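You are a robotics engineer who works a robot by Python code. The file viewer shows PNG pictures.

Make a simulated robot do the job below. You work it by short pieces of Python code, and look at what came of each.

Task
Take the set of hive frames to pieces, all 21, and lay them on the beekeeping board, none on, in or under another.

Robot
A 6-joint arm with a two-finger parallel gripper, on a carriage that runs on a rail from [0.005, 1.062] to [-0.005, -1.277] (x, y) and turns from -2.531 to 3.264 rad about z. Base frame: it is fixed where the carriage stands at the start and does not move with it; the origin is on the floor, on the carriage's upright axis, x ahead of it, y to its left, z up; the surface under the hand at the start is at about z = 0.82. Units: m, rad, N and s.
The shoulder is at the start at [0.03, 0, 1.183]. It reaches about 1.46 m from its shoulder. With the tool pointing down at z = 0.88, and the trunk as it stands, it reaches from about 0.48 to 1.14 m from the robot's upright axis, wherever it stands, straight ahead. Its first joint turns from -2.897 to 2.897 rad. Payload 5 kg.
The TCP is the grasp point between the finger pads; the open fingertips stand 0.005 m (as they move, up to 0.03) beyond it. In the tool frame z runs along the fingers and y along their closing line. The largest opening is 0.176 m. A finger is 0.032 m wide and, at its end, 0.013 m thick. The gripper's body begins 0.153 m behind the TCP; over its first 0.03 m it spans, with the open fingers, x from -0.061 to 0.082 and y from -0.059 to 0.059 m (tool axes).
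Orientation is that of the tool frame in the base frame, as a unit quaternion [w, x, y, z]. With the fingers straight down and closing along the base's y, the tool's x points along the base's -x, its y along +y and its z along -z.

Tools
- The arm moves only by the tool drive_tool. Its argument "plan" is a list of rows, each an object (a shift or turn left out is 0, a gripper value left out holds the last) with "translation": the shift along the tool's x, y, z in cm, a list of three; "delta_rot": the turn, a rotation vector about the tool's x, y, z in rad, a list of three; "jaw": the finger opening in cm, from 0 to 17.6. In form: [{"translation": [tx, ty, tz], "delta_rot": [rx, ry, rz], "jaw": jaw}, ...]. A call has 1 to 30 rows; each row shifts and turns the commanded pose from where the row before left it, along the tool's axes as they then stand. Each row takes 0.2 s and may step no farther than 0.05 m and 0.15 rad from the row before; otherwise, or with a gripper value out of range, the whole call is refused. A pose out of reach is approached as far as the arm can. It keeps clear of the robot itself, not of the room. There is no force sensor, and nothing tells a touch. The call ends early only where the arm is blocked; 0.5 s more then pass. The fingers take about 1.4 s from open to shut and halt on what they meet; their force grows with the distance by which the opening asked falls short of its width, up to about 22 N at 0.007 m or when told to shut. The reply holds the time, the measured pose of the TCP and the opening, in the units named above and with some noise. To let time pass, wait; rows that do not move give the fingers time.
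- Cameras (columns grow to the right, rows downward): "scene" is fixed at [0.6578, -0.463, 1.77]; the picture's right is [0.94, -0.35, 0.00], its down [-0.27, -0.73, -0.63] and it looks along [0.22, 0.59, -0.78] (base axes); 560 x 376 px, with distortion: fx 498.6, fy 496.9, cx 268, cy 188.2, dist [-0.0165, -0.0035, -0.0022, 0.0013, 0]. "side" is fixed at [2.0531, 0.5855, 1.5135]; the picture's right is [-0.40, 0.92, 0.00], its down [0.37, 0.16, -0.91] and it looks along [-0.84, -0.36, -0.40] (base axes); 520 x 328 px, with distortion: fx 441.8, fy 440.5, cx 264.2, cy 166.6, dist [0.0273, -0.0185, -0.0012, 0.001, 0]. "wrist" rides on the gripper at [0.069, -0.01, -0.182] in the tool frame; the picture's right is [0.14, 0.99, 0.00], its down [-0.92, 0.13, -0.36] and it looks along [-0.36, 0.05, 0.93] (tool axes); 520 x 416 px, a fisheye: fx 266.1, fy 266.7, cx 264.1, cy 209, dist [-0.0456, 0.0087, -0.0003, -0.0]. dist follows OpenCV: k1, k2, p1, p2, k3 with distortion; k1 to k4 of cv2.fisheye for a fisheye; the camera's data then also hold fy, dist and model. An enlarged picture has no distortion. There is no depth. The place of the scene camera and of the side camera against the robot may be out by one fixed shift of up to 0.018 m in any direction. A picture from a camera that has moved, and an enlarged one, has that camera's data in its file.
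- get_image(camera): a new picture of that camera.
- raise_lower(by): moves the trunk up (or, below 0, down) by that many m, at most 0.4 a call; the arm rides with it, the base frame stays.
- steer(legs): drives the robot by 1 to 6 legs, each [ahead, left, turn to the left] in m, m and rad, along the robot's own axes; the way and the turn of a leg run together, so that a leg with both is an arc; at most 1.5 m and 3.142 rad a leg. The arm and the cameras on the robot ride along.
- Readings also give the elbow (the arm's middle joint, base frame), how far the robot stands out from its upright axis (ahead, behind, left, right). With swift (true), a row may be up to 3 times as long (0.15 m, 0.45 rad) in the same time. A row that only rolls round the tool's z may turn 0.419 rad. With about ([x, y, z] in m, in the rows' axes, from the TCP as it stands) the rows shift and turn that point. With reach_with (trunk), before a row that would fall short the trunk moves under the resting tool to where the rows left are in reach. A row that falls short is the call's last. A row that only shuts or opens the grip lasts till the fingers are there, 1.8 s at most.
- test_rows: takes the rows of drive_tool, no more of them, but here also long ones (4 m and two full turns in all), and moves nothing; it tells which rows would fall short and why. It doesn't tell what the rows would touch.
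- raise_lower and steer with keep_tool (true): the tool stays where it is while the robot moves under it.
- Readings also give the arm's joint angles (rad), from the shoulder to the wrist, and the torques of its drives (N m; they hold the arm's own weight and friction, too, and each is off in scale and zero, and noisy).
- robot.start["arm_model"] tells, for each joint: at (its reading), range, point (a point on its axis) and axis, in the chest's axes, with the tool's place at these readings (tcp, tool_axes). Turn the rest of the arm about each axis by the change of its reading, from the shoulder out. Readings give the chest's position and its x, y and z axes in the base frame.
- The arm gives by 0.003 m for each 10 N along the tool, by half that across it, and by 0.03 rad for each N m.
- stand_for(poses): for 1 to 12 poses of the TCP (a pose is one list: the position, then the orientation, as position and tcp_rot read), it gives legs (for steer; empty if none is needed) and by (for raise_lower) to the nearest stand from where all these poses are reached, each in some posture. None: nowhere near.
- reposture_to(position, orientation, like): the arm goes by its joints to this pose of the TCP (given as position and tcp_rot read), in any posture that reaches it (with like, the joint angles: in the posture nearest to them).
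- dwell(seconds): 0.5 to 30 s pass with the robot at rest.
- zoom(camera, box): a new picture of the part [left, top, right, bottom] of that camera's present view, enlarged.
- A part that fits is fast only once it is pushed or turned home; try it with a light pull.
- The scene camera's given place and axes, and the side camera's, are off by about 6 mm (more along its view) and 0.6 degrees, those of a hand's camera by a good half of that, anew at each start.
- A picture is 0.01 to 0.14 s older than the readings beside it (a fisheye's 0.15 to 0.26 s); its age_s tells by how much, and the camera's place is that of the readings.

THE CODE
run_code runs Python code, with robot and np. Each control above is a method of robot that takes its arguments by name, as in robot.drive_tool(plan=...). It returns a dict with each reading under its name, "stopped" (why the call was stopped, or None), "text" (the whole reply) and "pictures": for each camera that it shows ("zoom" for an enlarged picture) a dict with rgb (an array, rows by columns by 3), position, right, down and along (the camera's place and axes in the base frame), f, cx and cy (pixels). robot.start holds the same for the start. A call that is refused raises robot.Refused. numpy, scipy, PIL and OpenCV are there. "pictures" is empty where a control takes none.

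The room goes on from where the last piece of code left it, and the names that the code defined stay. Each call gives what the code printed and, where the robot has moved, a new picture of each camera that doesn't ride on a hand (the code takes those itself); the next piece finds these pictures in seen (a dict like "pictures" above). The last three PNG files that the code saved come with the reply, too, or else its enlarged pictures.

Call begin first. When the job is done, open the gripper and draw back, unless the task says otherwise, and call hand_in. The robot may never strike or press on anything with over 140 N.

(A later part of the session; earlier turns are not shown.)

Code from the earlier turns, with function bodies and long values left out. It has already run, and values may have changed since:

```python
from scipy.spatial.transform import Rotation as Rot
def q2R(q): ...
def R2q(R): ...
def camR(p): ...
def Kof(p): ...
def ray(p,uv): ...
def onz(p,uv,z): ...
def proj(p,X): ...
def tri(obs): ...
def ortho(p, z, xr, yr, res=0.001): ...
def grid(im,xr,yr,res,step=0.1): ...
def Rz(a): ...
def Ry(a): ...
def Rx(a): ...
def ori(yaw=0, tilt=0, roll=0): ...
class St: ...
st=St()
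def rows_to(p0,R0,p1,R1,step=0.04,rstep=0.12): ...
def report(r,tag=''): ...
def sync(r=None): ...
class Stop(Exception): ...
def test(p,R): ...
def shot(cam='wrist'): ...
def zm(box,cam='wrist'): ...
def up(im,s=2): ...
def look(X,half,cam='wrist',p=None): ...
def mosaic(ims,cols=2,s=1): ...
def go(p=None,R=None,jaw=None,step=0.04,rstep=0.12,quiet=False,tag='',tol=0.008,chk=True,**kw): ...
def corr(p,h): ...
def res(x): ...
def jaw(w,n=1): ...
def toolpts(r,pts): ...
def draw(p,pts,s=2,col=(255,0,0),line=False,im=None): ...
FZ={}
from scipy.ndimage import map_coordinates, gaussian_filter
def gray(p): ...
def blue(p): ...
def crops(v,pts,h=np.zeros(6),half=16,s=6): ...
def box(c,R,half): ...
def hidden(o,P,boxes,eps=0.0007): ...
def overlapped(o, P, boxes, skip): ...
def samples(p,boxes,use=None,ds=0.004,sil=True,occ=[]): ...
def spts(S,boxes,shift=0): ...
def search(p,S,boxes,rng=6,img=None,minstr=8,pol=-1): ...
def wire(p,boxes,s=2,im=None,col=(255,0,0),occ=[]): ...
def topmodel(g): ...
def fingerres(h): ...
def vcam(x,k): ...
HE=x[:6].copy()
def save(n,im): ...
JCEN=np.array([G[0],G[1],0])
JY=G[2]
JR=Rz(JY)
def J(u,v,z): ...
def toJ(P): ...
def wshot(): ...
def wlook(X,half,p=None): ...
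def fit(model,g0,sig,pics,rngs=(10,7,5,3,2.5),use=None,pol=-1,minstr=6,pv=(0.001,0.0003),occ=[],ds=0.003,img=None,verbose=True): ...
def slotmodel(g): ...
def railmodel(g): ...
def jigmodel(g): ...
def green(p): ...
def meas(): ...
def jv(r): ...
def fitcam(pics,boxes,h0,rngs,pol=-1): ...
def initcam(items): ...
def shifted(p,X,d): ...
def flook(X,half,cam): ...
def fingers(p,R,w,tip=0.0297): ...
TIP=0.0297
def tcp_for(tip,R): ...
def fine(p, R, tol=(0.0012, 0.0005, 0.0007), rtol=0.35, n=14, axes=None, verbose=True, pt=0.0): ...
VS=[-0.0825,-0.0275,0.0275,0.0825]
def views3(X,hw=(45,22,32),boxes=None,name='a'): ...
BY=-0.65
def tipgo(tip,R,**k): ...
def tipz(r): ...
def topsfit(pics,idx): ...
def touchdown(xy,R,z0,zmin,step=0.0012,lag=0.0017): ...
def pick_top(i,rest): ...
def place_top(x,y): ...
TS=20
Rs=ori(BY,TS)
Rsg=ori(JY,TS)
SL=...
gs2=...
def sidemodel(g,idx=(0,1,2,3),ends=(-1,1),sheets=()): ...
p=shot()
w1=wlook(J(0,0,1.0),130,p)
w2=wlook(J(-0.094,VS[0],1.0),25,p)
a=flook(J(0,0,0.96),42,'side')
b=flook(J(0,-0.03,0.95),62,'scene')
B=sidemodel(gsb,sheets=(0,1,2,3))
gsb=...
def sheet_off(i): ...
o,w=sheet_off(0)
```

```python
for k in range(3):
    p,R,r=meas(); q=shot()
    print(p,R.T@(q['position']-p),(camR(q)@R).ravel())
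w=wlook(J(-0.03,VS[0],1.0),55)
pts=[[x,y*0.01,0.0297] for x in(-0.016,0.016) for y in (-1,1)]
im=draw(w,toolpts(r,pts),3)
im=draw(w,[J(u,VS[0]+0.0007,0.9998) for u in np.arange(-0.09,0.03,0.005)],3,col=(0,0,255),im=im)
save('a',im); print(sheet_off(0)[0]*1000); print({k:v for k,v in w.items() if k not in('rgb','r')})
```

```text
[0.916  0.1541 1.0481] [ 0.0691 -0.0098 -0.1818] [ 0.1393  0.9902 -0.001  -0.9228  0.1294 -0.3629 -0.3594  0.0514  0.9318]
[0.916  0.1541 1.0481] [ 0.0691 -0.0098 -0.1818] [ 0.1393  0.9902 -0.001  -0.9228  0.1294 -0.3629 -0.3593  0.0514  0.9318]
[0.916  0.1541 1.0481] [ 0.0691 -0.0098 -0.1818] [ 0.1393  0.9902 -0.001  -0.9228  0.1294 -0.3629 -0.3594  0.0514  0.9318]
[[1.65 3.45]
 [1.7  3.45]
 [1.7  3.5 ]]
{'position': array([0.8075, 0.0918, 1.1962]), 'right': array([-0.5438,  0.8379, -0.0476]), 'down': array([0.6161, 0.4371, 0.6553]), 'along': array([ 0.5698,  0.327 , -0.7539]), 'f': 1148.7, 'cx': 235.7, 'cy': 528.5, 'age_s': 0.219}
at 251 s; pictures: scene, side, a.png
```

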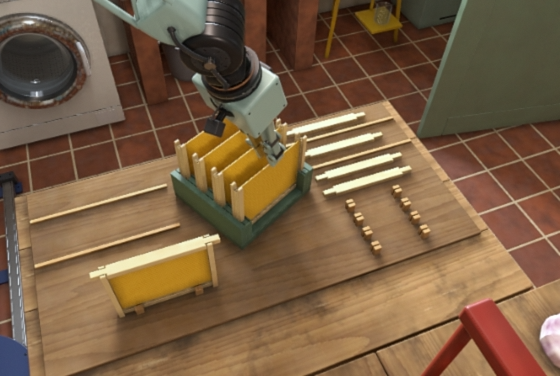

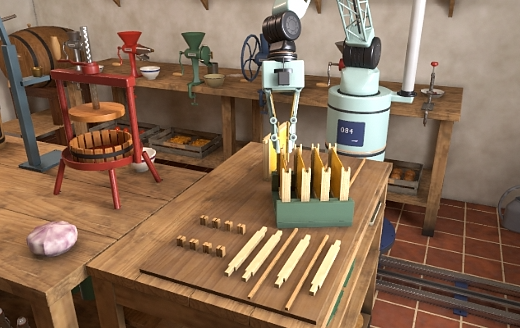

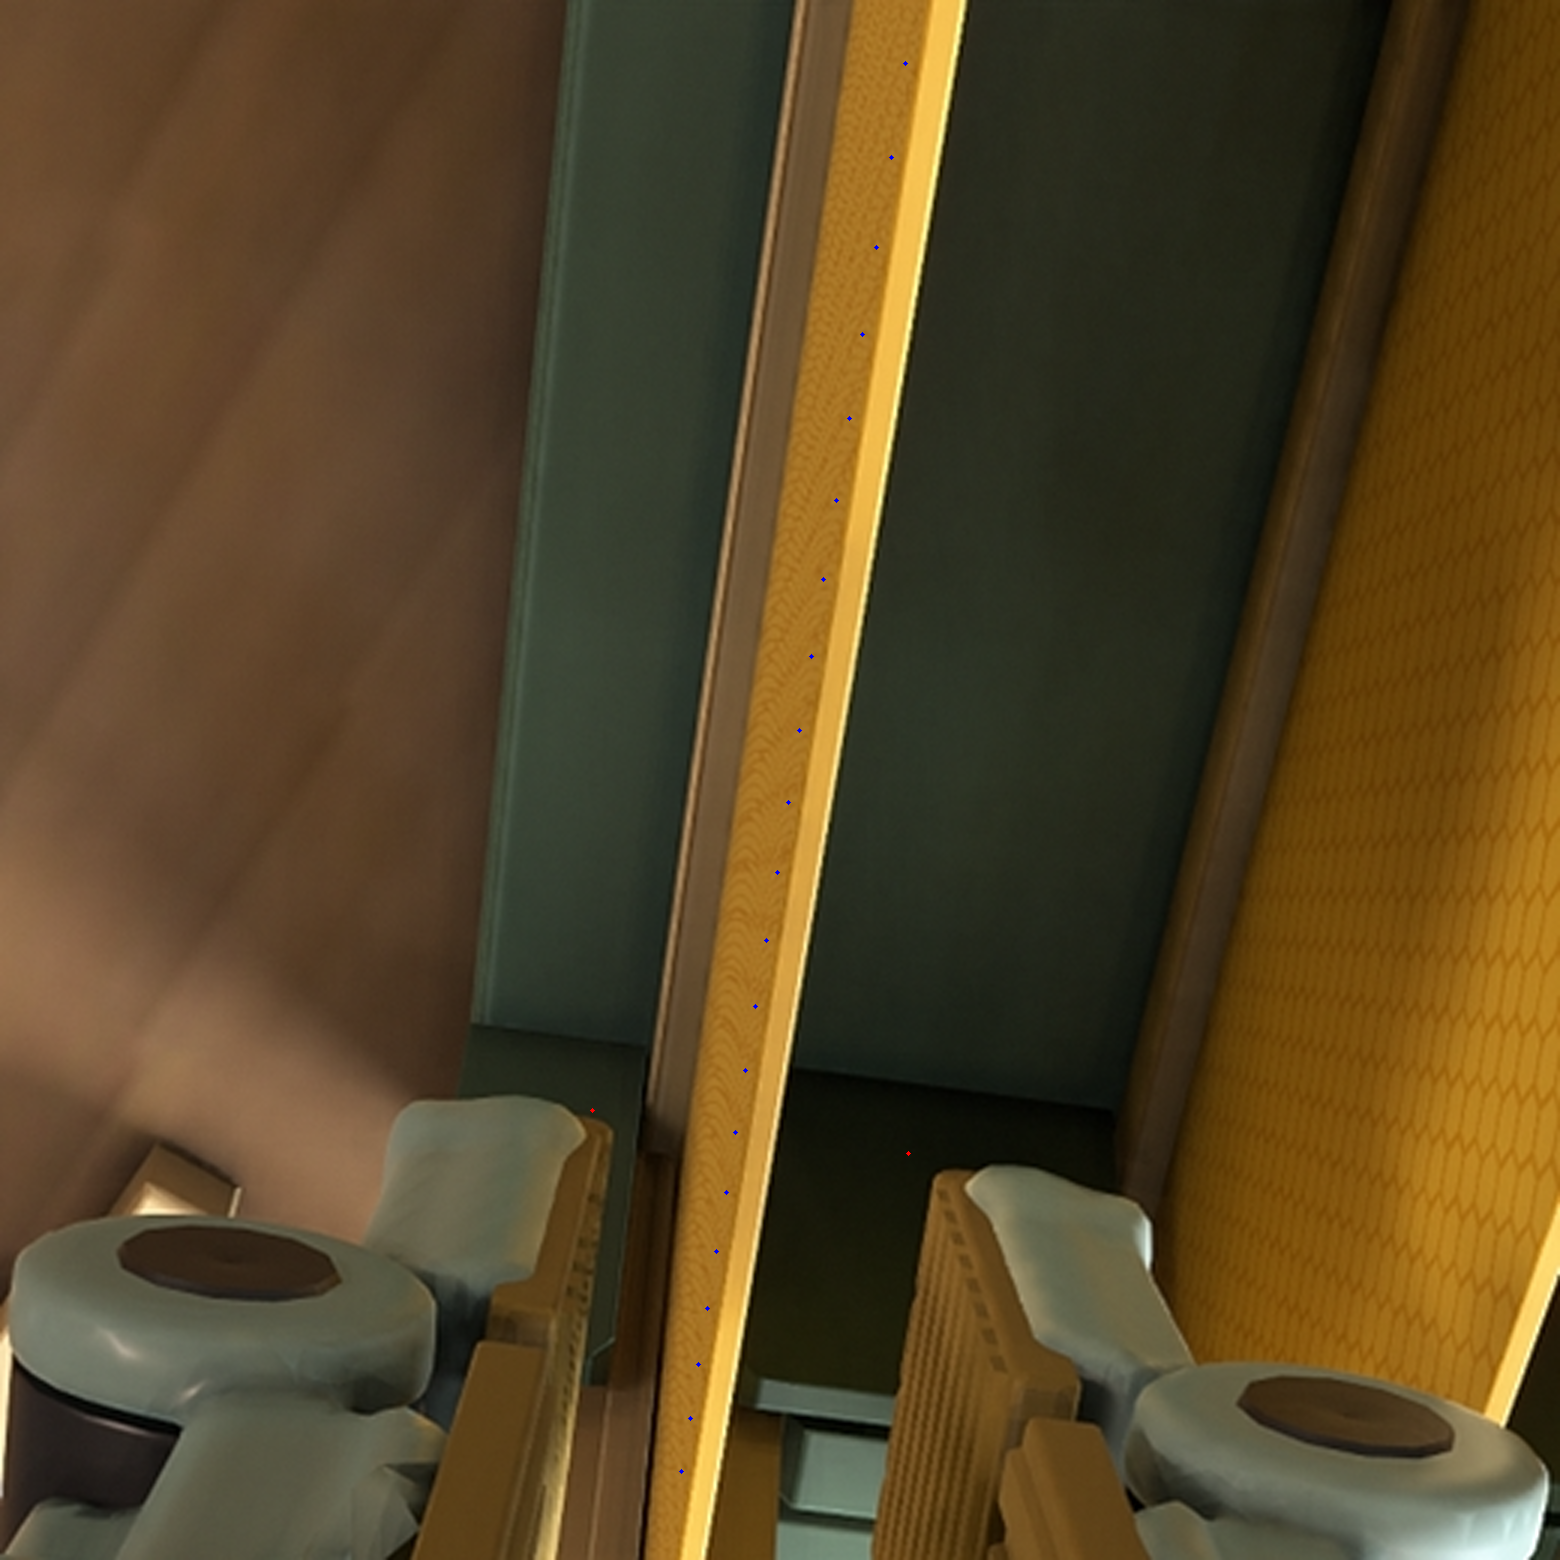

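```python
def edge_v(w,i=0,ur=(-0.02,0.0),z=0.9998):
    g=w['rgb'].astype(float); y=gaussian_filter(g[...,0]+g[...,1],0.6)
    vs=np.arange(-0.004,0.00601,0.00005)
    U,V=np.meshgrid(np.linspace(*ur,30),vs); P=np.array([J(u,VS[i]+v,z) for u,v in zip(U.ravel(),V.ravel())])
    uv=proj(w,P); pr=map_coordinates(y,[uv[:,1],uv[:,0]],order=1).reshape(U.shape).mean(1)
    return vs[gaussian_filter(np.gradient(pr),3).argmin()]*1000
print('fisheye',edge_v(wshot()))
for bx in [[220,160,320,260],[221,160,321,260],[222,150,322,250],[210,100,320,210],[211,100,321,210],[200,100,340,240],[245,140,295,190],[150,60,390,300],[160,60,400,300],[240,100,350,210],[180,100,290,210]]:
    w=corr(zm(bx),HE); print(bx,w['f'],w['cx'],w['cy'],w['position'],w['along'],round(edge_v(w),2))
print({k:v for k,v in FZ[3][1].items() if k not in('rgb','r')}); r3=FZ[3][0]; print(q2R(r3['tcp_rot']).T@(FZ[3][1]['position']-r3['position']),(camR(FZ[3][1])@q2R(r3['tcp_rot'])).ravel())
```

```text
fisheye 3.249999999999956
[220, 160, 320, 260] 1344.0 228.2 254.3 [0.8075 0.0918 1.1962] [ 0.5698  0.327  -0.7539] 3.5
[221, 160, 321, 260] 1344.0 223.1 254.7 [0.8075 0.0918 1.1962] [ 0.5698  0.327  -0.7539] 3.5
[222, 150, 322, 250] 1337.0 217.6 307.8 [0.8075 0.0918 1.1962] [ 0.5698  0.327  -0.7539] 3.55
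[210, 100, 320, 210] 1156.5 255.4 514.8 [0.8075 0.0918 1.1962] [ 0.5698  0.327  -0.7539] 3.55
[211, 100, 321, 210] 1155.2 250.5 514.5 [0.8075 0.0918 1.1962] [ 0.5698  0.327  -0.7539] 3.5
[200, 100, 340, 240] 897.1 236.7 408.6 [0.8075 0.0918 1.1962] [ 0.5698  0.327  -0.7539] 3.45
[245, 140, 295, 190] 1939.8 215.2 588.0 [0.8075 0.0918 1.1962] [ 0.5698  0.327  -0.7539] 3.5
[150, 60, 390, 300] 458.2 244.3 332.2 [0.8075 0.0918 1.1962] [ 0.5698  0.327  -0.7539] 3.45
[160, 60, 400, 300] 455.7 218.1 333.6 [0.8075 0.0918 1.1962] [ 0.5698  0.327  -0.7539] 3.45
[240, 100, 350, 210] 1128.5 111.1 515.3 [0.8075 0.0918 1.1962] [ 0.5698  0.327  -0.7539] 3.5
[180, 100, 290, 210] 1131.1 400.2 515.2 [0.8075 0.0918 1.1962] [ 0.5698  0.327  -0.7539] 3.6
{'position': array([0.8937, 0.1151, 1.3324]), 'right': array([-0.5229,  0.8525, -0.0036]), 'down': array([0.7958, 0.4896, 0.3566]), 'along': array([ 0.3057,  0.1836, -0.9343]), 'f': 1344.0, 'cx': 228.2, 'cy': 254.3, 'age_s': 0.239}
[ 0.0683 -0.0118 -0.181 ] [ 0.1389  0.9904 -0.0007 -0.9233  0.1292 -0.362  -0.3584  0.0509  0.9322]
at 251 s; pictures: 626_zoom.png, 627_zoom.png, 628_zoom.png
```

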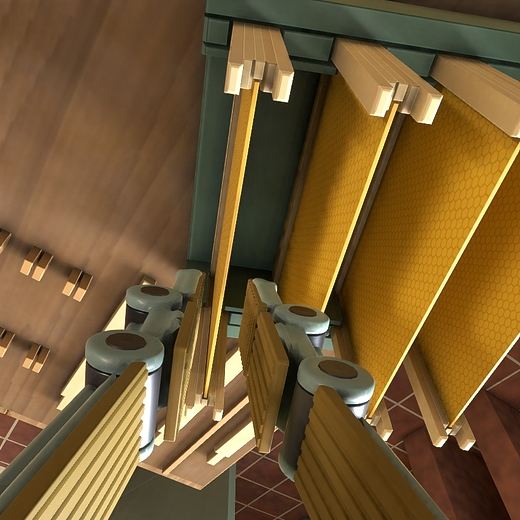

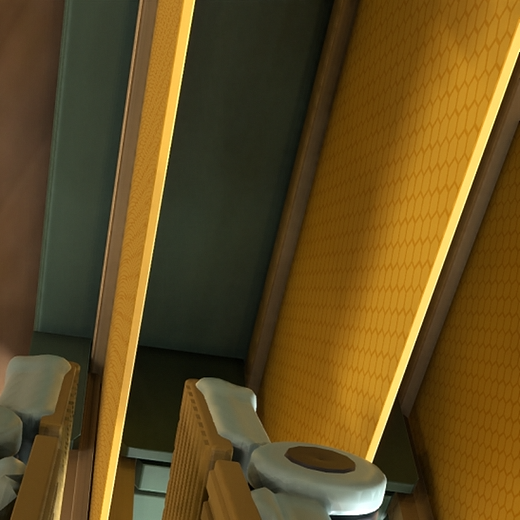

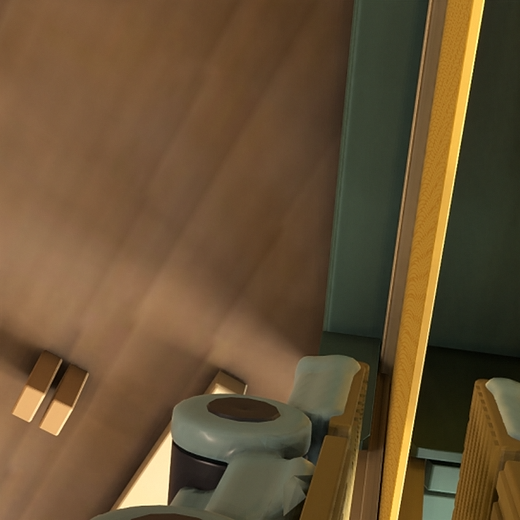

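```python
BXF=[210,100,320,210]
w0=corr(zm(BXF),HE)
def truev():
    z=zm(BXF); q=dict(w0); q['rgb']=z['rgb']; return -edge_v(q),z
v0,_=truev(); c0=st.p.copy(); m0=meas()[0]; cam0=zm(BXF)['position']
log=[]
for d,n in [(0.0003,6),(-0.0003,8),(0.001,2),(-0.001,2),(0.0,2),(0.0006,1)]:
    for i in range(n):
        go(st.p+JR@[0,d,0],quiet=True,chk=False); p,R,r=meas(); v,z=truev()
        row=((JR.T@(st.p-c0))[1]*1000,v-v0,(JR.T@(p-m0))[1]*1000,(JR.T@(z['position']-cam0))[1]*1000); log.append(row)
        print('cmd %.2f true %.2f reading %.2f cam %.2f'%row,r['joint angles'])
save('a',z['rgb'])
```

```text
cmd 0.30 true 0.00 reading 0.00 cam 0.00 [0.106, 0.656, 0.0, 1.724, 0.393, 0.496, -0.878]
cmd 0.60 true 0.00 reading 0.00 cam 0.00 [0.106, 0.656, 0.0, 1.724, 0.393, 0.496, -0.876]
cmd 0.90 true 0.75 reading 0.12 cam 0.35 [0.106, 0.654, 0.0, 1.724, 0.391, 0.497, -0.874]
cmd 1.20 true 1.50 reading 2.57 cam 0.46 [0.105, 0.654, 0.0, 1.726, 0.391, 0.496, -0.874]
cmd 1.50 true 1.50 reading 2.57 cam 0.46 [0.105, 0.654, 0.0, 1.726, 0.391, 0.496, -0.874]
cmd 1.80 true 2.20 reading 1.88 cam 1.54 [0.105, 0.653, 0.0, 1.728, 0.393, 0.494, -0.874]
cmd 1.50 true 2.20 reading 1.83 cam 1.50 [0.105, 0.653, 0.0, 1.728, 0.393, 0.494, -0.874]
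cmd 1.20 true 1.40 reading 0.56 cam 1.06 [0.105, 0.654, 0.0, 1.726, 0.391, 0.496, -0.874]
cmd 0.90 true 1.40 reading 0.56 cam 1.06 [0.105, 0.654, 0.0, 1.726, 0.393, 0.496, -0.874]
cmd 0.60 true 1.40 reading 0.47 cam 1.06 [0.105, 0.654, 0.0, 1.726, 0.391, 0.496, -0.874]
cmd 0.30 true -0.05 reading 0.29 cam -0.29 [0.106, 0.654, 0.0, 1.724, 0.391, 0.497, -0.876]
cmd 0.00 true -0.05 reading 0.29 cam -0.29 [0.106, 0.654, 0.0, 1.724, 0.391, 0.497, -0.876]
cmd -0.30 true -0.05 reading 0.20 cam -0.29 [0.106, 0.654, 0.0, 1.724, 0.391, 0.497, -0.876]
cmd -0.60 true -0.70 reading -0.10 cam -1.99 [0.108, 0.654, 0.0, 1.724, 0.393, 0.497, -0.878]
cmd 0.40 true -0.70 reading -0.06 cam -1.99 [0.108, 0.654, 0.0, 1.724, 0.393, 0.497, -0.878]
cmd 1.40 true 0.75 reading 1.06 cam -0.96 [0.106, 0.654, 0.0, 1.726, 0.393, 0.496, -0.876]
cmd 0.40 true -0.10 reading 0.95 cam -1.36 [0.106, 0.654, 0.0, 1.724, 0.391, 0.497, -0.876]
cmd -0.60 true -0.05 reading 1.04 cam -1.32 [0.106, 0.654, 0.0, 1.724, 0.391, 0.497, -0.876]
cmd -0.60 true -0.05 reading 1.04 cam -1.32 [0.106, 0.654, 0.0, 1.724, 0.391, 0.497, -0.876]
cmd -0.60 true -0.05 reading 0.95 cam -1.32 [0.106, 0.654, 0.0, 1.724, 0.391, 0.497, -0.876]
cmd 0.00 true -0.10 reading -0.07 cam -0.34 [0.106, 0.656, 0.0, 1.724, 0.393, 0.496, -0.878]
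at 270 s; pictures: scene, side, a.png
```

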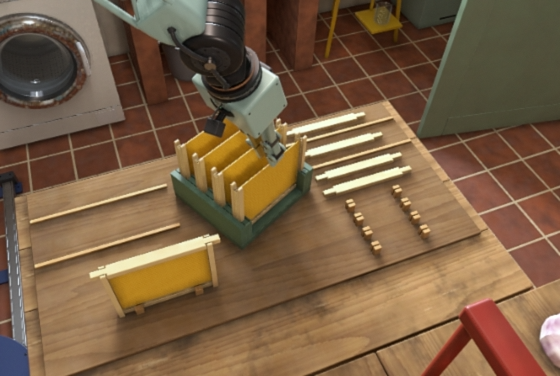

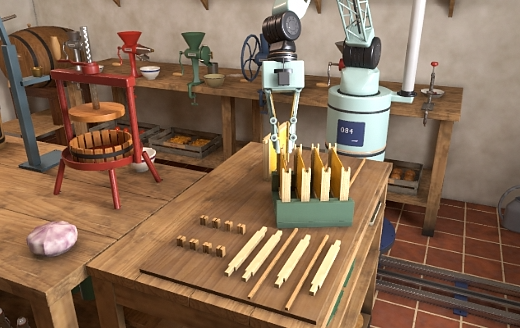

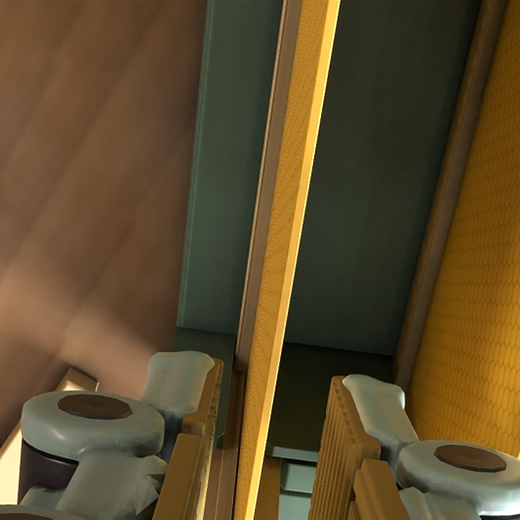

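```python
CT=np.array([[0.1389,0.9903,-0.0008],[-0.9231,0.1293,-0.3624],[-0.3588,0.0511,0.9320]]); u_,s_,v_=np.linalg.svd(CT); CT=u_@v_
MT=np.array([0.0686,-0.01125,-0.1816])
def rebase(p):
    # camera placed from the commanded TCP and the fixed mount
    C=camR(p); u,s,vt=np.linalg.svd(C); R=(u@vt).T@CT
    q=dict(p); q['position']=st.p+R@MT; q=corr(q,HE); q['Rt']=R; q['pt']=st.p.copy(); return q
def rlook(X,half,p=None): return rebase(look(X,half,p=p))
def rzm(b): return rebase(zm(b))
def rerr(q,R): return np.degrees(Rot.from_matrix(q['Rt']@R.T).as_rotvec())
def sheet_v(i,ur=(-0.07,-0.03),z=0.9998):
    meas(); w=rlook(J(-0.04,VS[i],1.0),50); return edge_v(w,i,ur,z)-0.9,w
v,w=sheet_v(0); print('sheet v',v,'tcp v',(toJ(st.p)[1]-VS[0])*1000,rerr(w,Rsg))
tipgo(J(0,VS[0]+v/1000,0.977),Rsg,step=0.008)
v,w=sheet_v(0); print('sheet v',v,'tcp v',(toJ(st.p)[1]-VS[0])*1000,rerr(w,Rsg),edge_v(w,0,(-0.085,-0.07))-0.9,edge_v(w,0,(-0.035,-0.02))-0.9)
_=views3(J(0,VS[0],0.99),name='a')
```

```text
sheet v 0.9499999999999645 tcp v 0.6999999999999784 [ 0.1707 -0.0025  0.0349]
 t=271.9 p [0.9167 0.154  1.0048] err mm [ 0.8 -0.2 -0.1] rot err deg [0.12 0.17 0.07] w 0.0201 
sheet v 1.9499999999999584 tcp v 0.9499999999999509 [ 0.024   0.0685 -0.0077] 1.9999999999999583 1.9499999999999584
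at 272 s; pictures: scene, side, a.png
```

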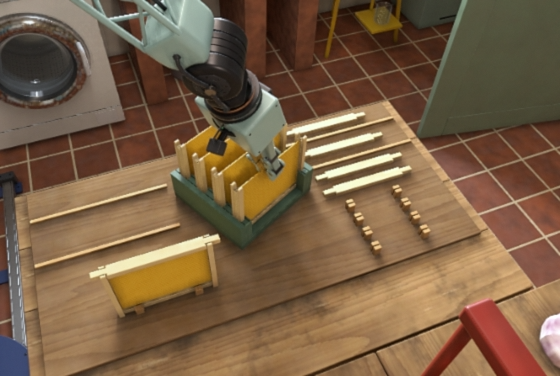

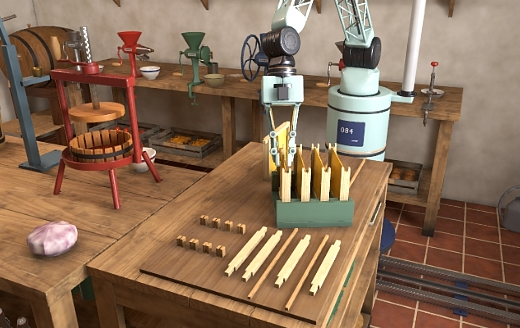

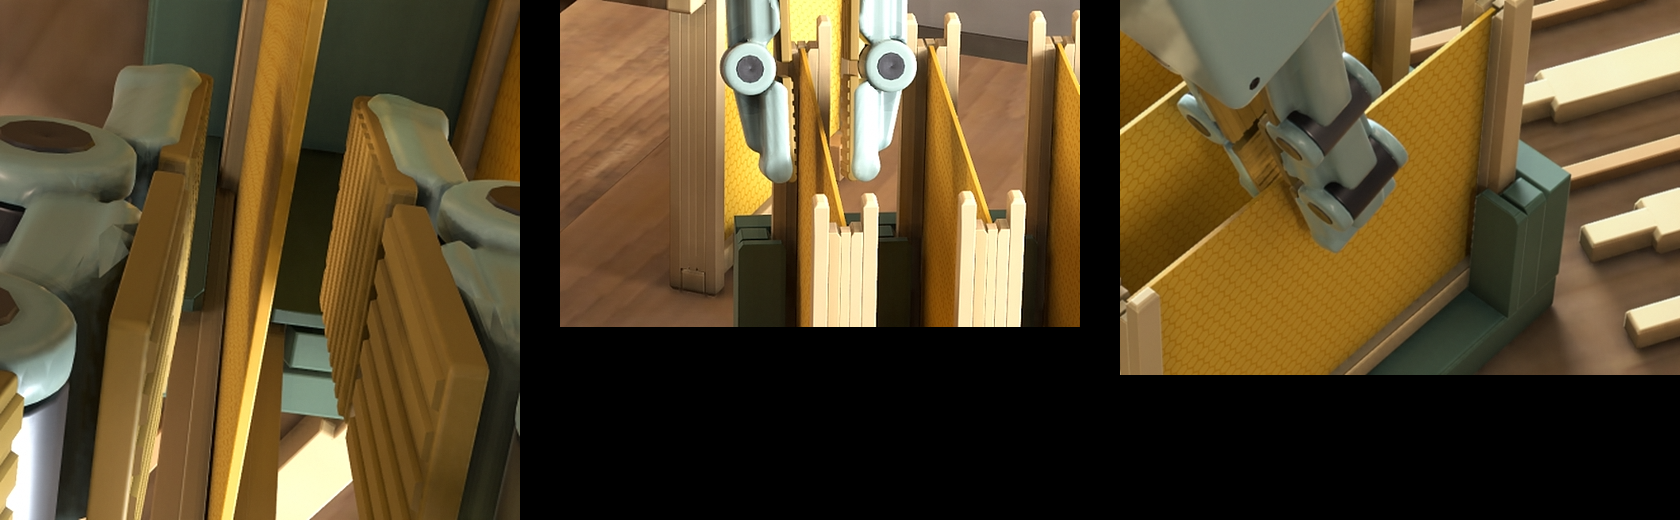

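```python
def centre_sheet(i,tol=0.4):
    for k in range(8):
        v,w=sheet_v(i); e=v-(toJ(st.p)[1]-VS[i])*1000; print('  sheet rel %.2f'%e,rerr(w,Rsg))
        if abs(e)<tol: return
        if abs(e)>4: raise Stop('sheet far off')
        go(st.p+JR@[0,e*0.0007,0],quiet=True,chk=False)
centre_sheet(0)
jaw(0); p,R,r=meas(); print(r['width'],r['joint torques'])
v,w=sheet_v(0); print('held rel',v-(toJ(st.p)[1]-VS[0])*1000,rerr(w,Rsg))
for k in range(3):
    r=go(st.p+[0,0,0.005],step=0.0025,chk=False); print(r['joint torques'])
_=views3(J(0,VS[0],0.96),hw=(110,50,65),name='a')
```

```text
sheet rel 1.05 [ 0.024   0.0704 -0.009 ]
  sheet rel 0.36 [ 0.0899  0.1145 -0.0146]
0.0019 [-0.6, -53.95, -0.22, -19.62, 0.32, -1.16, 0.14]
held rel 0.3649999999999938 [ 0.0962  0.1071 -0.0144]
 t=276.5 p [0.9168 0.1546 1.0109] err mm [ 1.3 -0.2  1. ] rot err deg [0.12 0.17 0.07] w 0.0019 
[-2.14, -53.82, -0.03, -20.01, 0.57, -1.24, 0.22]
 t=277.1 p [0.9169 0.1544 1.016 ] err mm [ 1.4 -0.4  1.1] rot err deg [0.1  0.17 0.18] w 0.0019 
[-0.49, -53.93, -0.06, -20.23, 0.49, -1.31, 0.24]
 t=277.9 p [0.9171 0.1539 1.02  ] err mm [ 1.6 -0.9  0.1] rot err deg [0.1  0.17 0.18] w 0.0019 
[-1.07, -52.7, 0.72, -18.64, 0.55, -1.09, 0.16]
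at 278 s; pictures: scene, side, a.png
```

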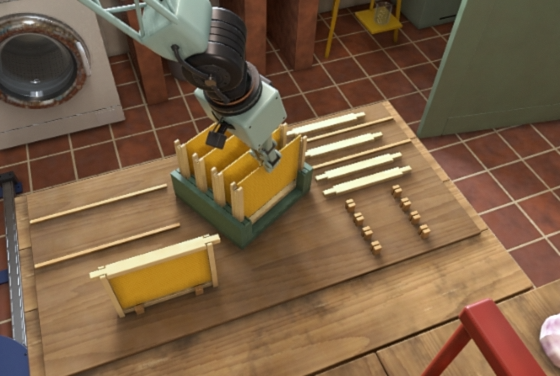

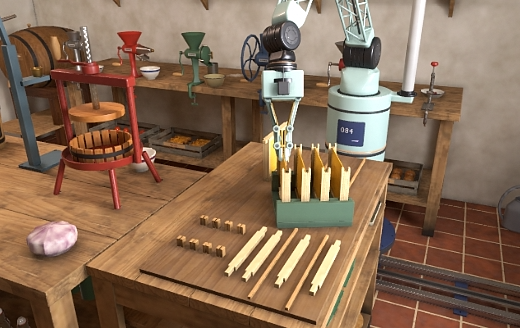

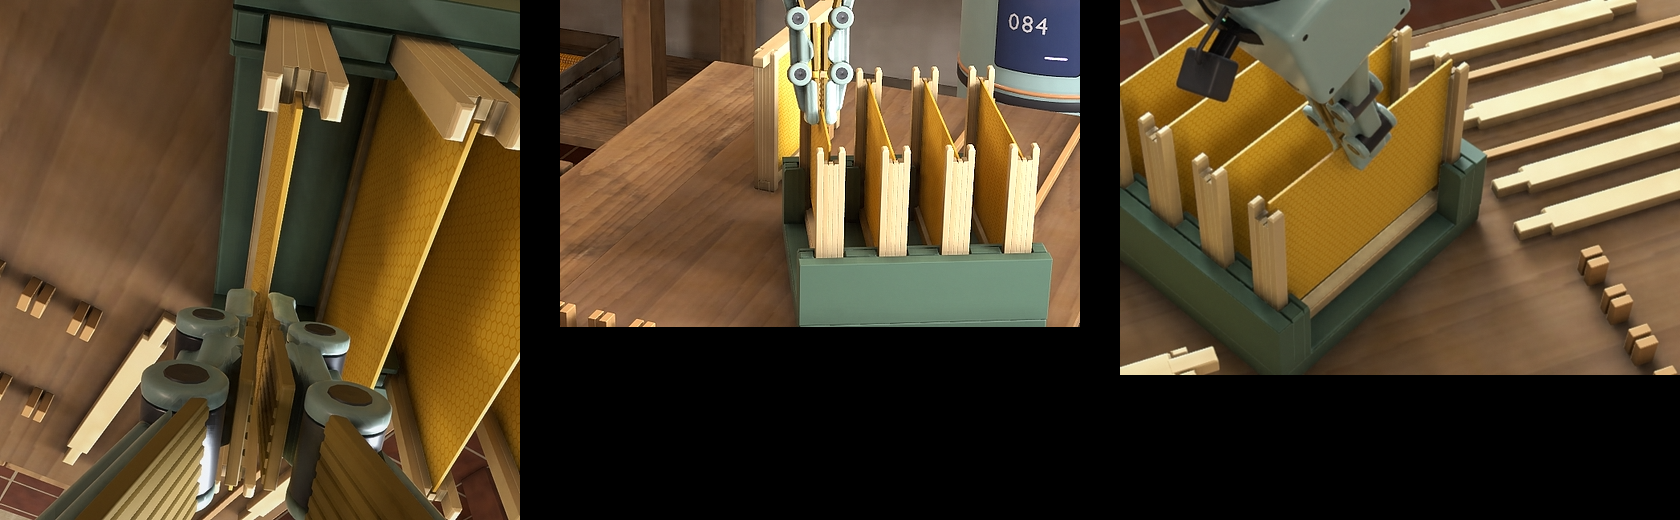

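```python
ims=[]
for k in range(5):
    r=go(st.p+[0,0,0.031],step=0.004); print(r['joint torques'])
    ims.append(flook(J(0,VS[0],1.0),50,'side')['rgb'])
ims.append(flook(J(0,VS[0],1.03),80,'scene')['rgb'])
save('a',mosaic(ims,3))
```

```text
t=279.8 p [0.9167 0.1553 1.0508] err mm [ 1.2  0.5 -0.1] rot err deg [0.1  0.17 0.18] w 0.0019 
[-1.54, -51.23, 0.98, -20.62, 0.62, -1.23, 0.19]
 t=281.7 p [0.9165 0.1546 1.0809] err mm [ 1.  -0.2 -1. ] rot err deg [0.01 0.15 0.05] w 0.0019 
[-2.22, -51.37, -0.18, -19.98, 0.72, -1.31, 0.04]
 t=283.7 p [0.9174 0.1541 1.1121] err mm [ 1.9 -0.7 -0.8] rot err deg [0.01 0.15 0.05] w 0.0019 
[-0.75, -51.01, 0.14, -22.75, 0.55, -1.31, 0.39]
 t=285.5 p [0.9167 0.1542 1.1427] err mm [ 1.2 -0.6 -1.2] rot err deg [0.08 0.28 0.18] w 0.0019 
[-1.59, -49.26, -0.83, -21.74, 0.56, -1.47, 0.23]
 t=287.5 p [0.9154 0.1546 1.1736] err mm [-0.1 -0.2 -1.3] rot err deg [0.1  0.17 0.18] w 0.0019 
[0.12, -49.33, 0.76, -23.2, 0.54, -1.51, 0.4]
at 287 s; pictures: scene, side, a.png
```

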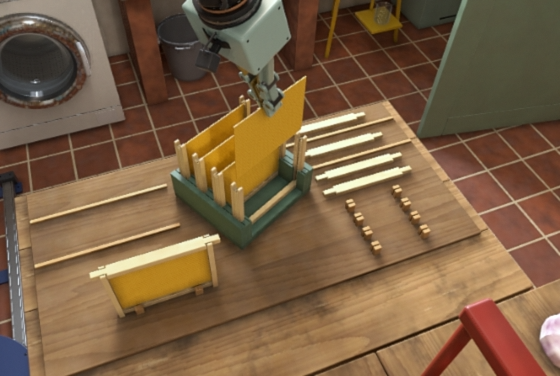

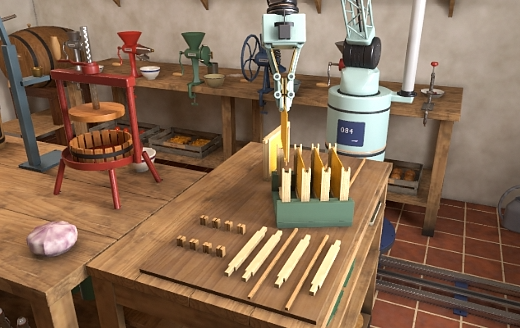

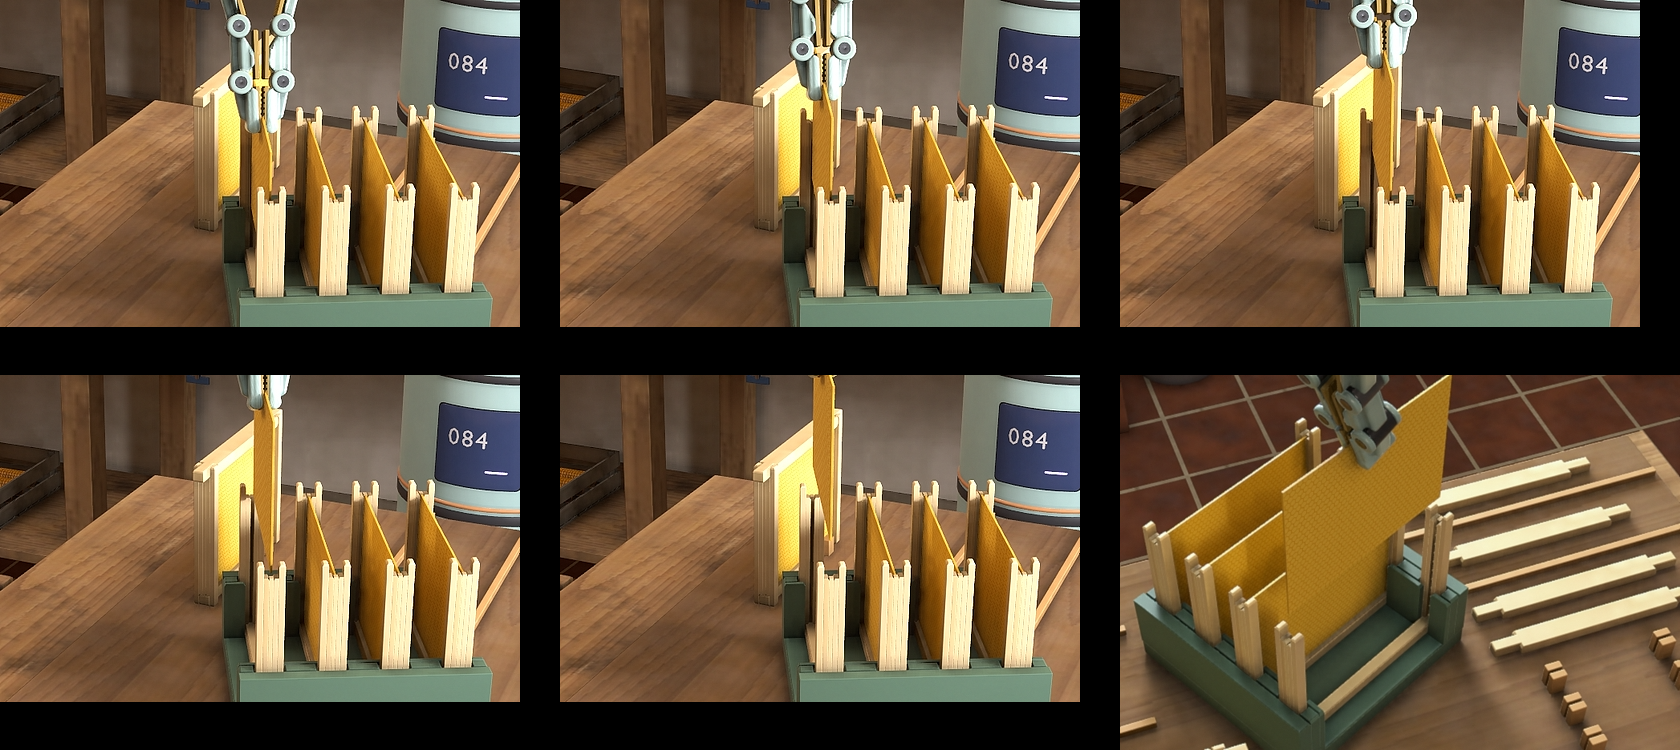

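```python
def yellow(p):
    a=p['rgb'].astype(float); return gaussian_filter((a[...,0]+a[...,1]-2*a[...,2])/(a.sum(2)+30)*300,0.7)
def sheetbox(g,tip,yaw):
    du,dv,L,top,bot=g; R=Rz(yaw)
    return [box(tip+R@[du,dv,(top+bot)/2],R,[L/2,0.001,(top-bot)/2])]
def curtip(): return st.p+st.R[:,2]*TIP
def slotc(i): return np.array([gs2[0],gs2[1],0])+Rz(gs2[2])@[0,(i-1.5)*0.04,0]
SY=gs2[2]; Rs=ori(SY,TS)
tipgo([1.09,0.07,1.147],Rs,step=0.02)
c=slotc(3)
tipgo(c+[0,0,1.03],Rs,step=0.015); meas()
a=flook(c+[0,0,0.96],55,'side'); b=flook(c+[0,0,0.96],80,'scene')
gsh=fit(lambda g:sheetbox(g,curtip(),SY),[0,0,0.184,0.0228,-0.119],[.002,.002,.004,.002,.005],[a,b],img=yellow,rngs=(10,6,4,3),minstr=4)
w=rlook(c+[0,0,0.86],75)
B=sheetbox(gsh,curtip(),SY)+slotmodel(gs2)
save('a',mosaic([wire(q,B,1.5) for q in (a,b,w)]))
```

```text
t=289.9 p [1.0818 0.0706 1.1707] err mm [ 2.   0.5 -4.2] rot err deg [ 0.25  0.41 -0.09] w 0.0019 
 t=292.3 p [1.151  0.0993 1.0562] err mm [ 0.1 -2.1 -1.7] rot err deg [0.23 0.08 0.02] w 0.0019 
fit [ 0.0038  0.      0.1887  0.0223 -0.1165] n [190, 175] rms 0.53
at 293 s; pictures: scene, side, a.png
```

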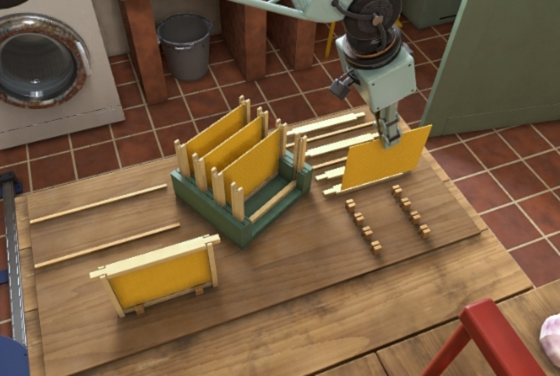

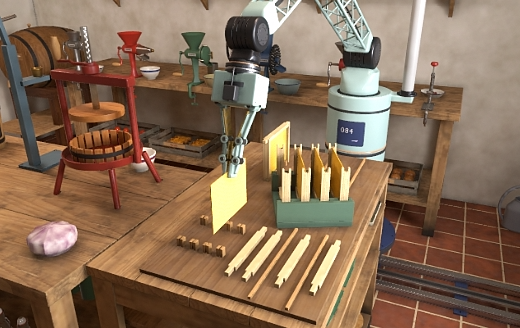

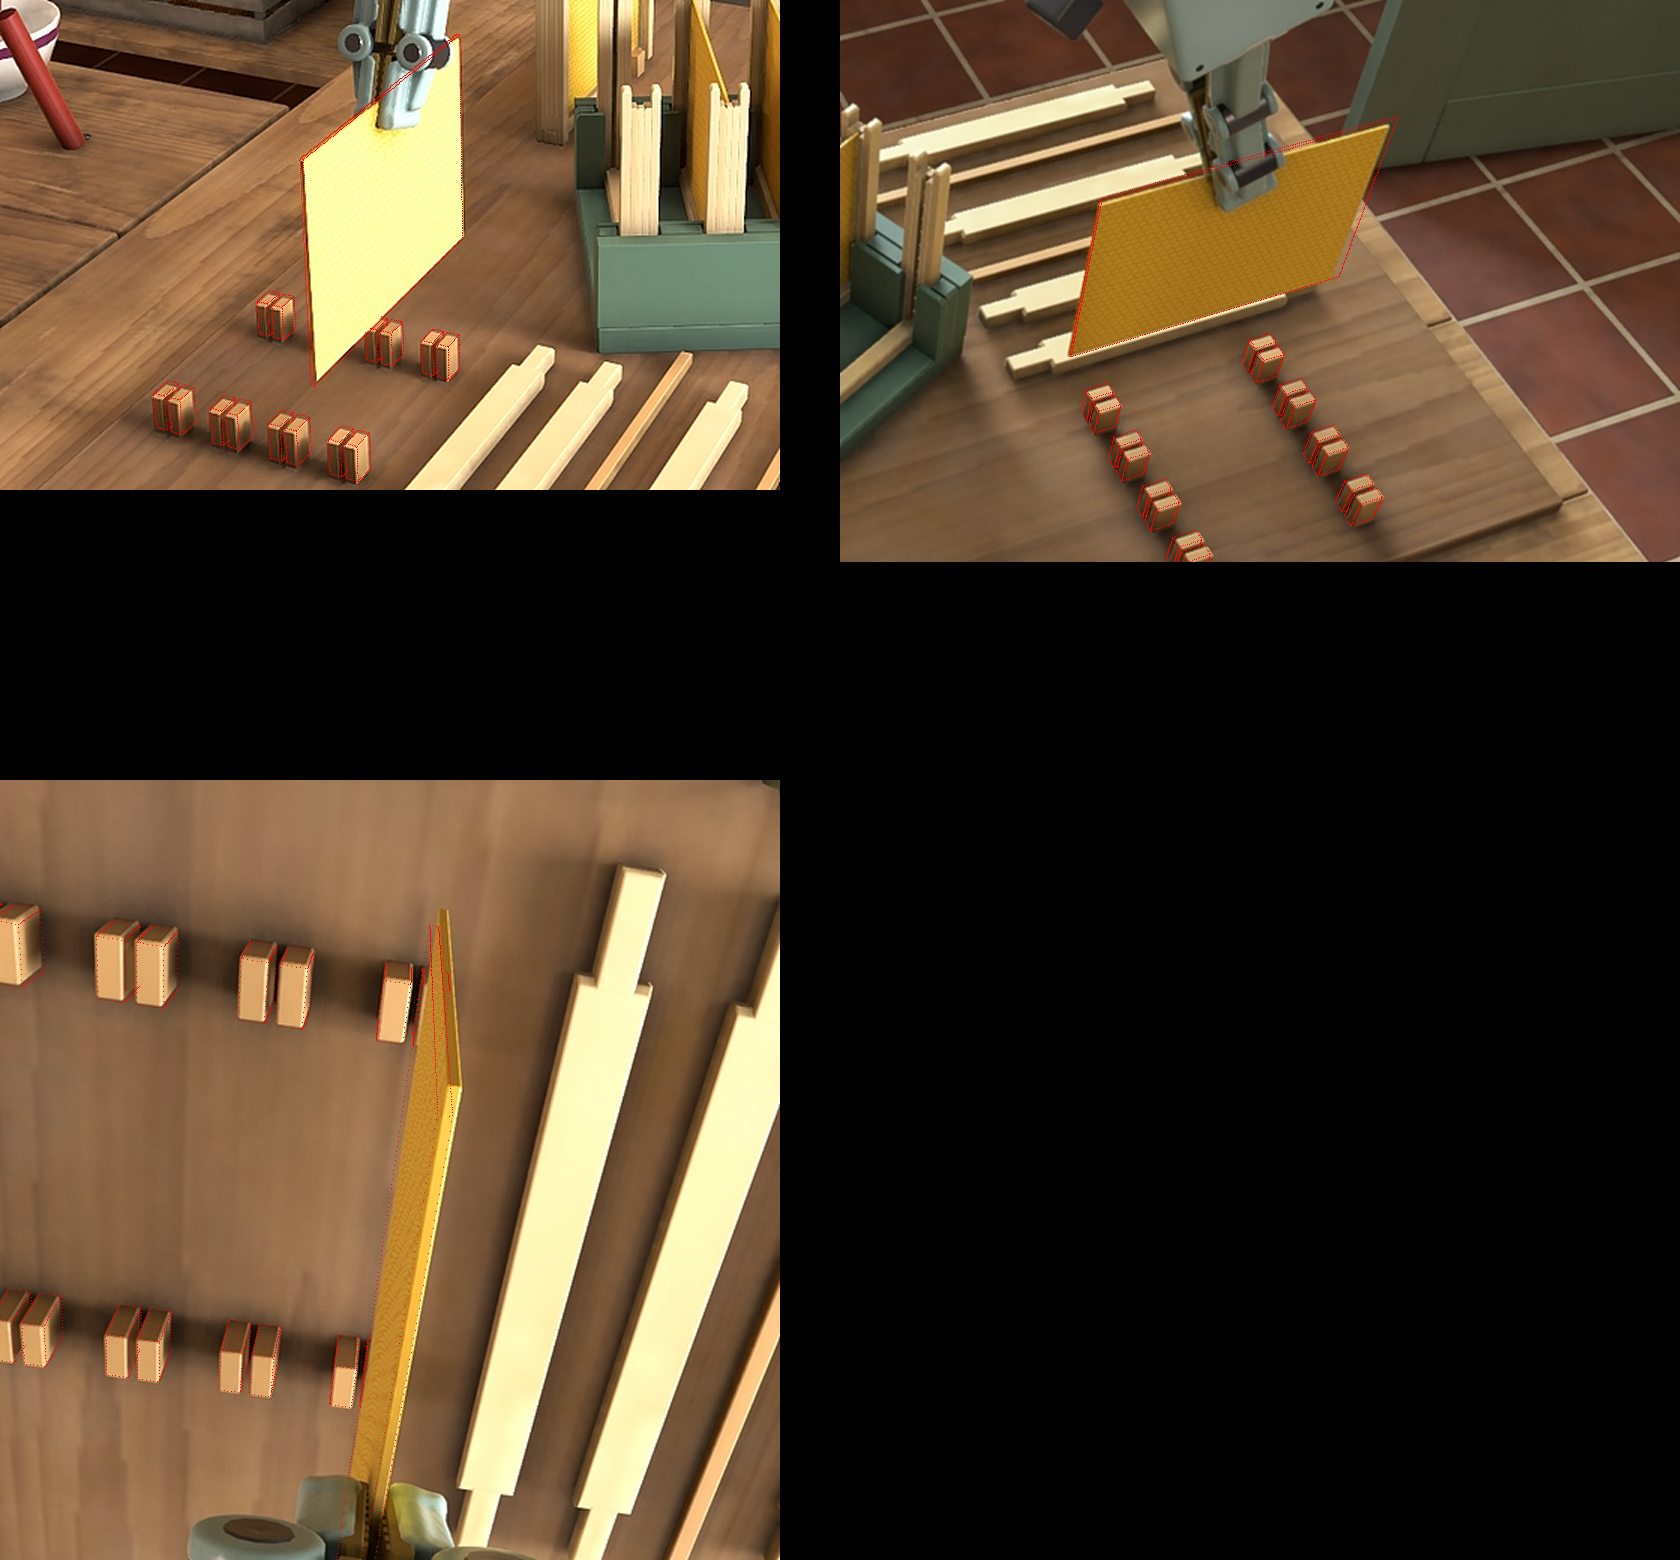

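```python
BOT=0.117
def prof(w,img,c,u0,u1,z,vs):
    R=Rz(SY);U,V=np.meshgrid(np.linspace(u0,u1,14),vs)
    P=c+np.c_[U.ravel(),V.ravel(),np.zeros(U.size)]@R.T; P[:,2]=z
    uv=proj(w,P); return map_coordinates(img,[uv[:,1],uv[:,0]],order=1).reshape(U.shape).mean(1)
def peak(vs,d):
    d=gaussian_filter(d,2); j=int(np.argmax(d)); return vs[j]*1000
def slot_gap(i,show='a'):
    meas(); c=slotc(i); p=shot(); zb=curtip()[2]-BOT; out=[];ims=[]
    for su in(-0.06,0.06):
        w=rlook(c+Rz(SY)@[su,0,0.858],22,p); g=gray(w); yl=yellow(w)
        vs=np.arange(-0.0135,-0.0056,0.00004); pr=prof(w,g,c,su-0.005,su+0.005,0.858,vs); eo=peak(vs,np.gradient(pr))
        vs=np.arange(-0.005,0.005,0.00004)
        e1=peak(vs,np.gradient(prof(w,yl,c,su-0.024,su-0.018,zb,vs))); e2=peak(vs,np.gradient(prof(w,yl,c,su+0.013,su+0.019,zb,vs)))
        # slot middle lies 9.5 mm from the block's outer edge; the sheet's middle 1 mm from its face
        out.append((e1+e2)/2+1.0-(eo+9.5)); print('   block outer %.2f sheet face %.2f %.2f'%(eo,e1,e2)); ims.append(w['rgb'])
    print('  sheet minus slot (near, far) mm',np.round(out,2),'rot',rerr(w,Rs),'bottom z %.4f'%zb)
    if show: save(show,mosaic(ims,2,1.5))
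    return np.array(out),w
tipgo(c+[0,0,0.858+BOT+0.006],Rs,step=0.008)
e,w=slot_gap(3)
```

```text
t=294.5 p [1.1523 0.0988 1.0052] err mm [ 1.4 -2.6 -3.7] rot err deg [0.23 0.08 0.02] w 0.0019 
   block outer -8.30 sheet face 0.16 -0.04
   block outer -7.14 sheet face -0.80 3.12
  sheet minus slot (near, far) mm [-0.14 -0.2 ] rot [0.2525 0.0581 0.0167] bottom z 0.8640
at 295 s; pictures: scene, side, a.png
```

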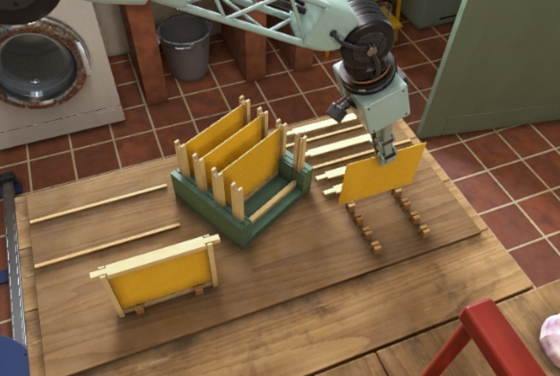

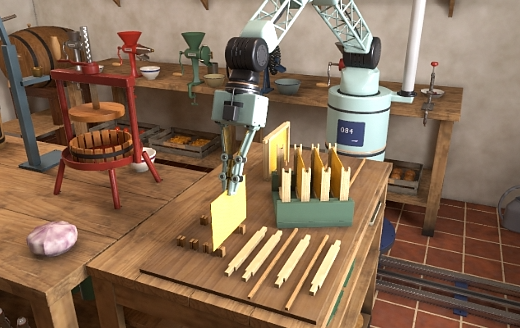

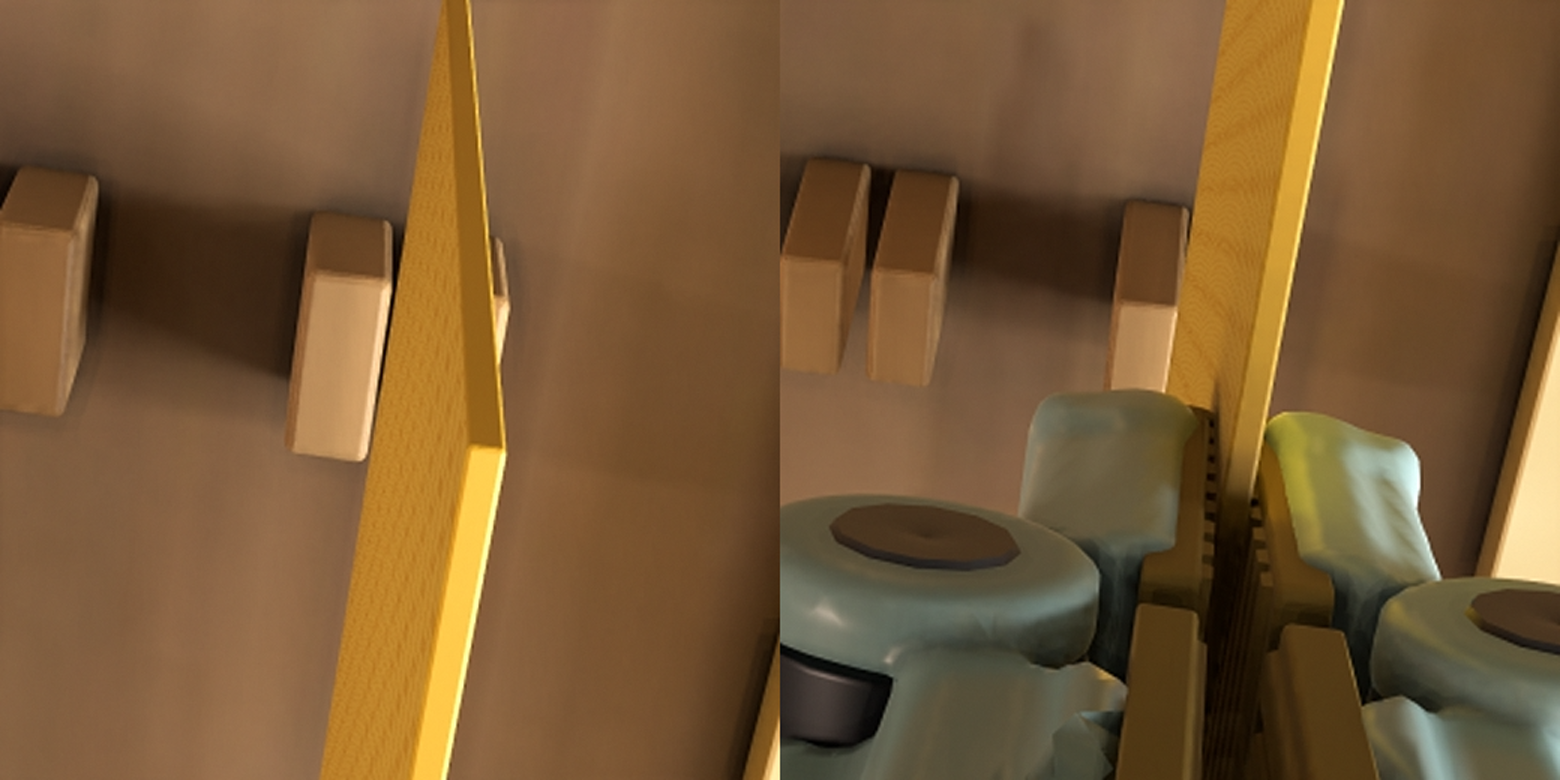

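```python
def slot_gap(i,show='a'):
    meas(); c=slotc(i); zb=curtip()[2]-BOT
    w=rlook(c+[0.0,-0.012,0.858],58); yl=yellow(w); g=gray(w)
    vs=np.arange(-0.005,0.005,0.00004); us=np.r_[-0.085,-0.078,np.arange(-0.04,0.046,0.01)]
    es=np.array([peak(vs,np.gradient(prof(w,yl,c,u-0.003,u+0.003,zb,vs))) for u in us])
    k=np.polyfit(us,es,1); ok=np.abs(np.polyval(k,us)-es)<0.35; k=np.polyfit(us[ok],es[ok],1)
    out=[];eos=[]
    for su,(a,b) in[(-0.06,(-0.004,0.004)),(0.06,(-0.006,-0.002))]:
        vs=np.arange(-0.0135,-0.0056,0.00004); pr=prof(w,g,c,su+a,su+b,0.858,vs); eo=peak(vs,np.gradient(pr)); eos.append(eo)
        out.append(np.polyval(k,su)+1.0-(eo+9.4))
    print('  sheet edge',np.round(es,2),'blocks',np.round(eos,2))
    print('  sheet minus slot (near, far) mm',np.round(out,2),'rot',rerr(w,Rs),'bottom z %.4f'%zb)
    if show: save(show,mosaic([rlook(c+Rz(SY)@[su,0,0.858],20)['rgb'] for su in(-0.06,0.06)]+[w['rgb']],3))
    return np.array(out),w
e,w=slot_gap(3)
def adjust(e,gain=0.8):
    dyaw=-np.degrees((e[1]-e[0])/120)*gain; dy=-e.mean()/1000*gain
    t=curtip()+Rz(SY)@[0,dy,0]; tipgo(t,Rz(dyaw)@st.R,quiet=True,chk=False)
adjust(e); e,w=slot_gap(3,'b')
```

```text
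sheet edge [-5.    4.48 -0.04 -0.12 -0.2  -0.36 -0.32 -0.36 -0.48 -0.72 -0.8 ] blocks [-8.3  -7.22]
  sheet minus slot (near, far) mm [ 0.06 -2.1 ] rot [0.252  0.0662 0.0165] bottom z 0.8640
  sheet edge [-5.    3.56 -0.08 -0.04  0.   -0.12  0.04  0.12  0.24  0.   -1.72] blocks [-9.18 -8.22]
  sheet minus slot (near, far) mm [ 0.68 -0.07] rot [0.1222 0.0799 0.7186] bottom z 0.8640
at 297 s; pictures: scene, side, a.png, b.png
```

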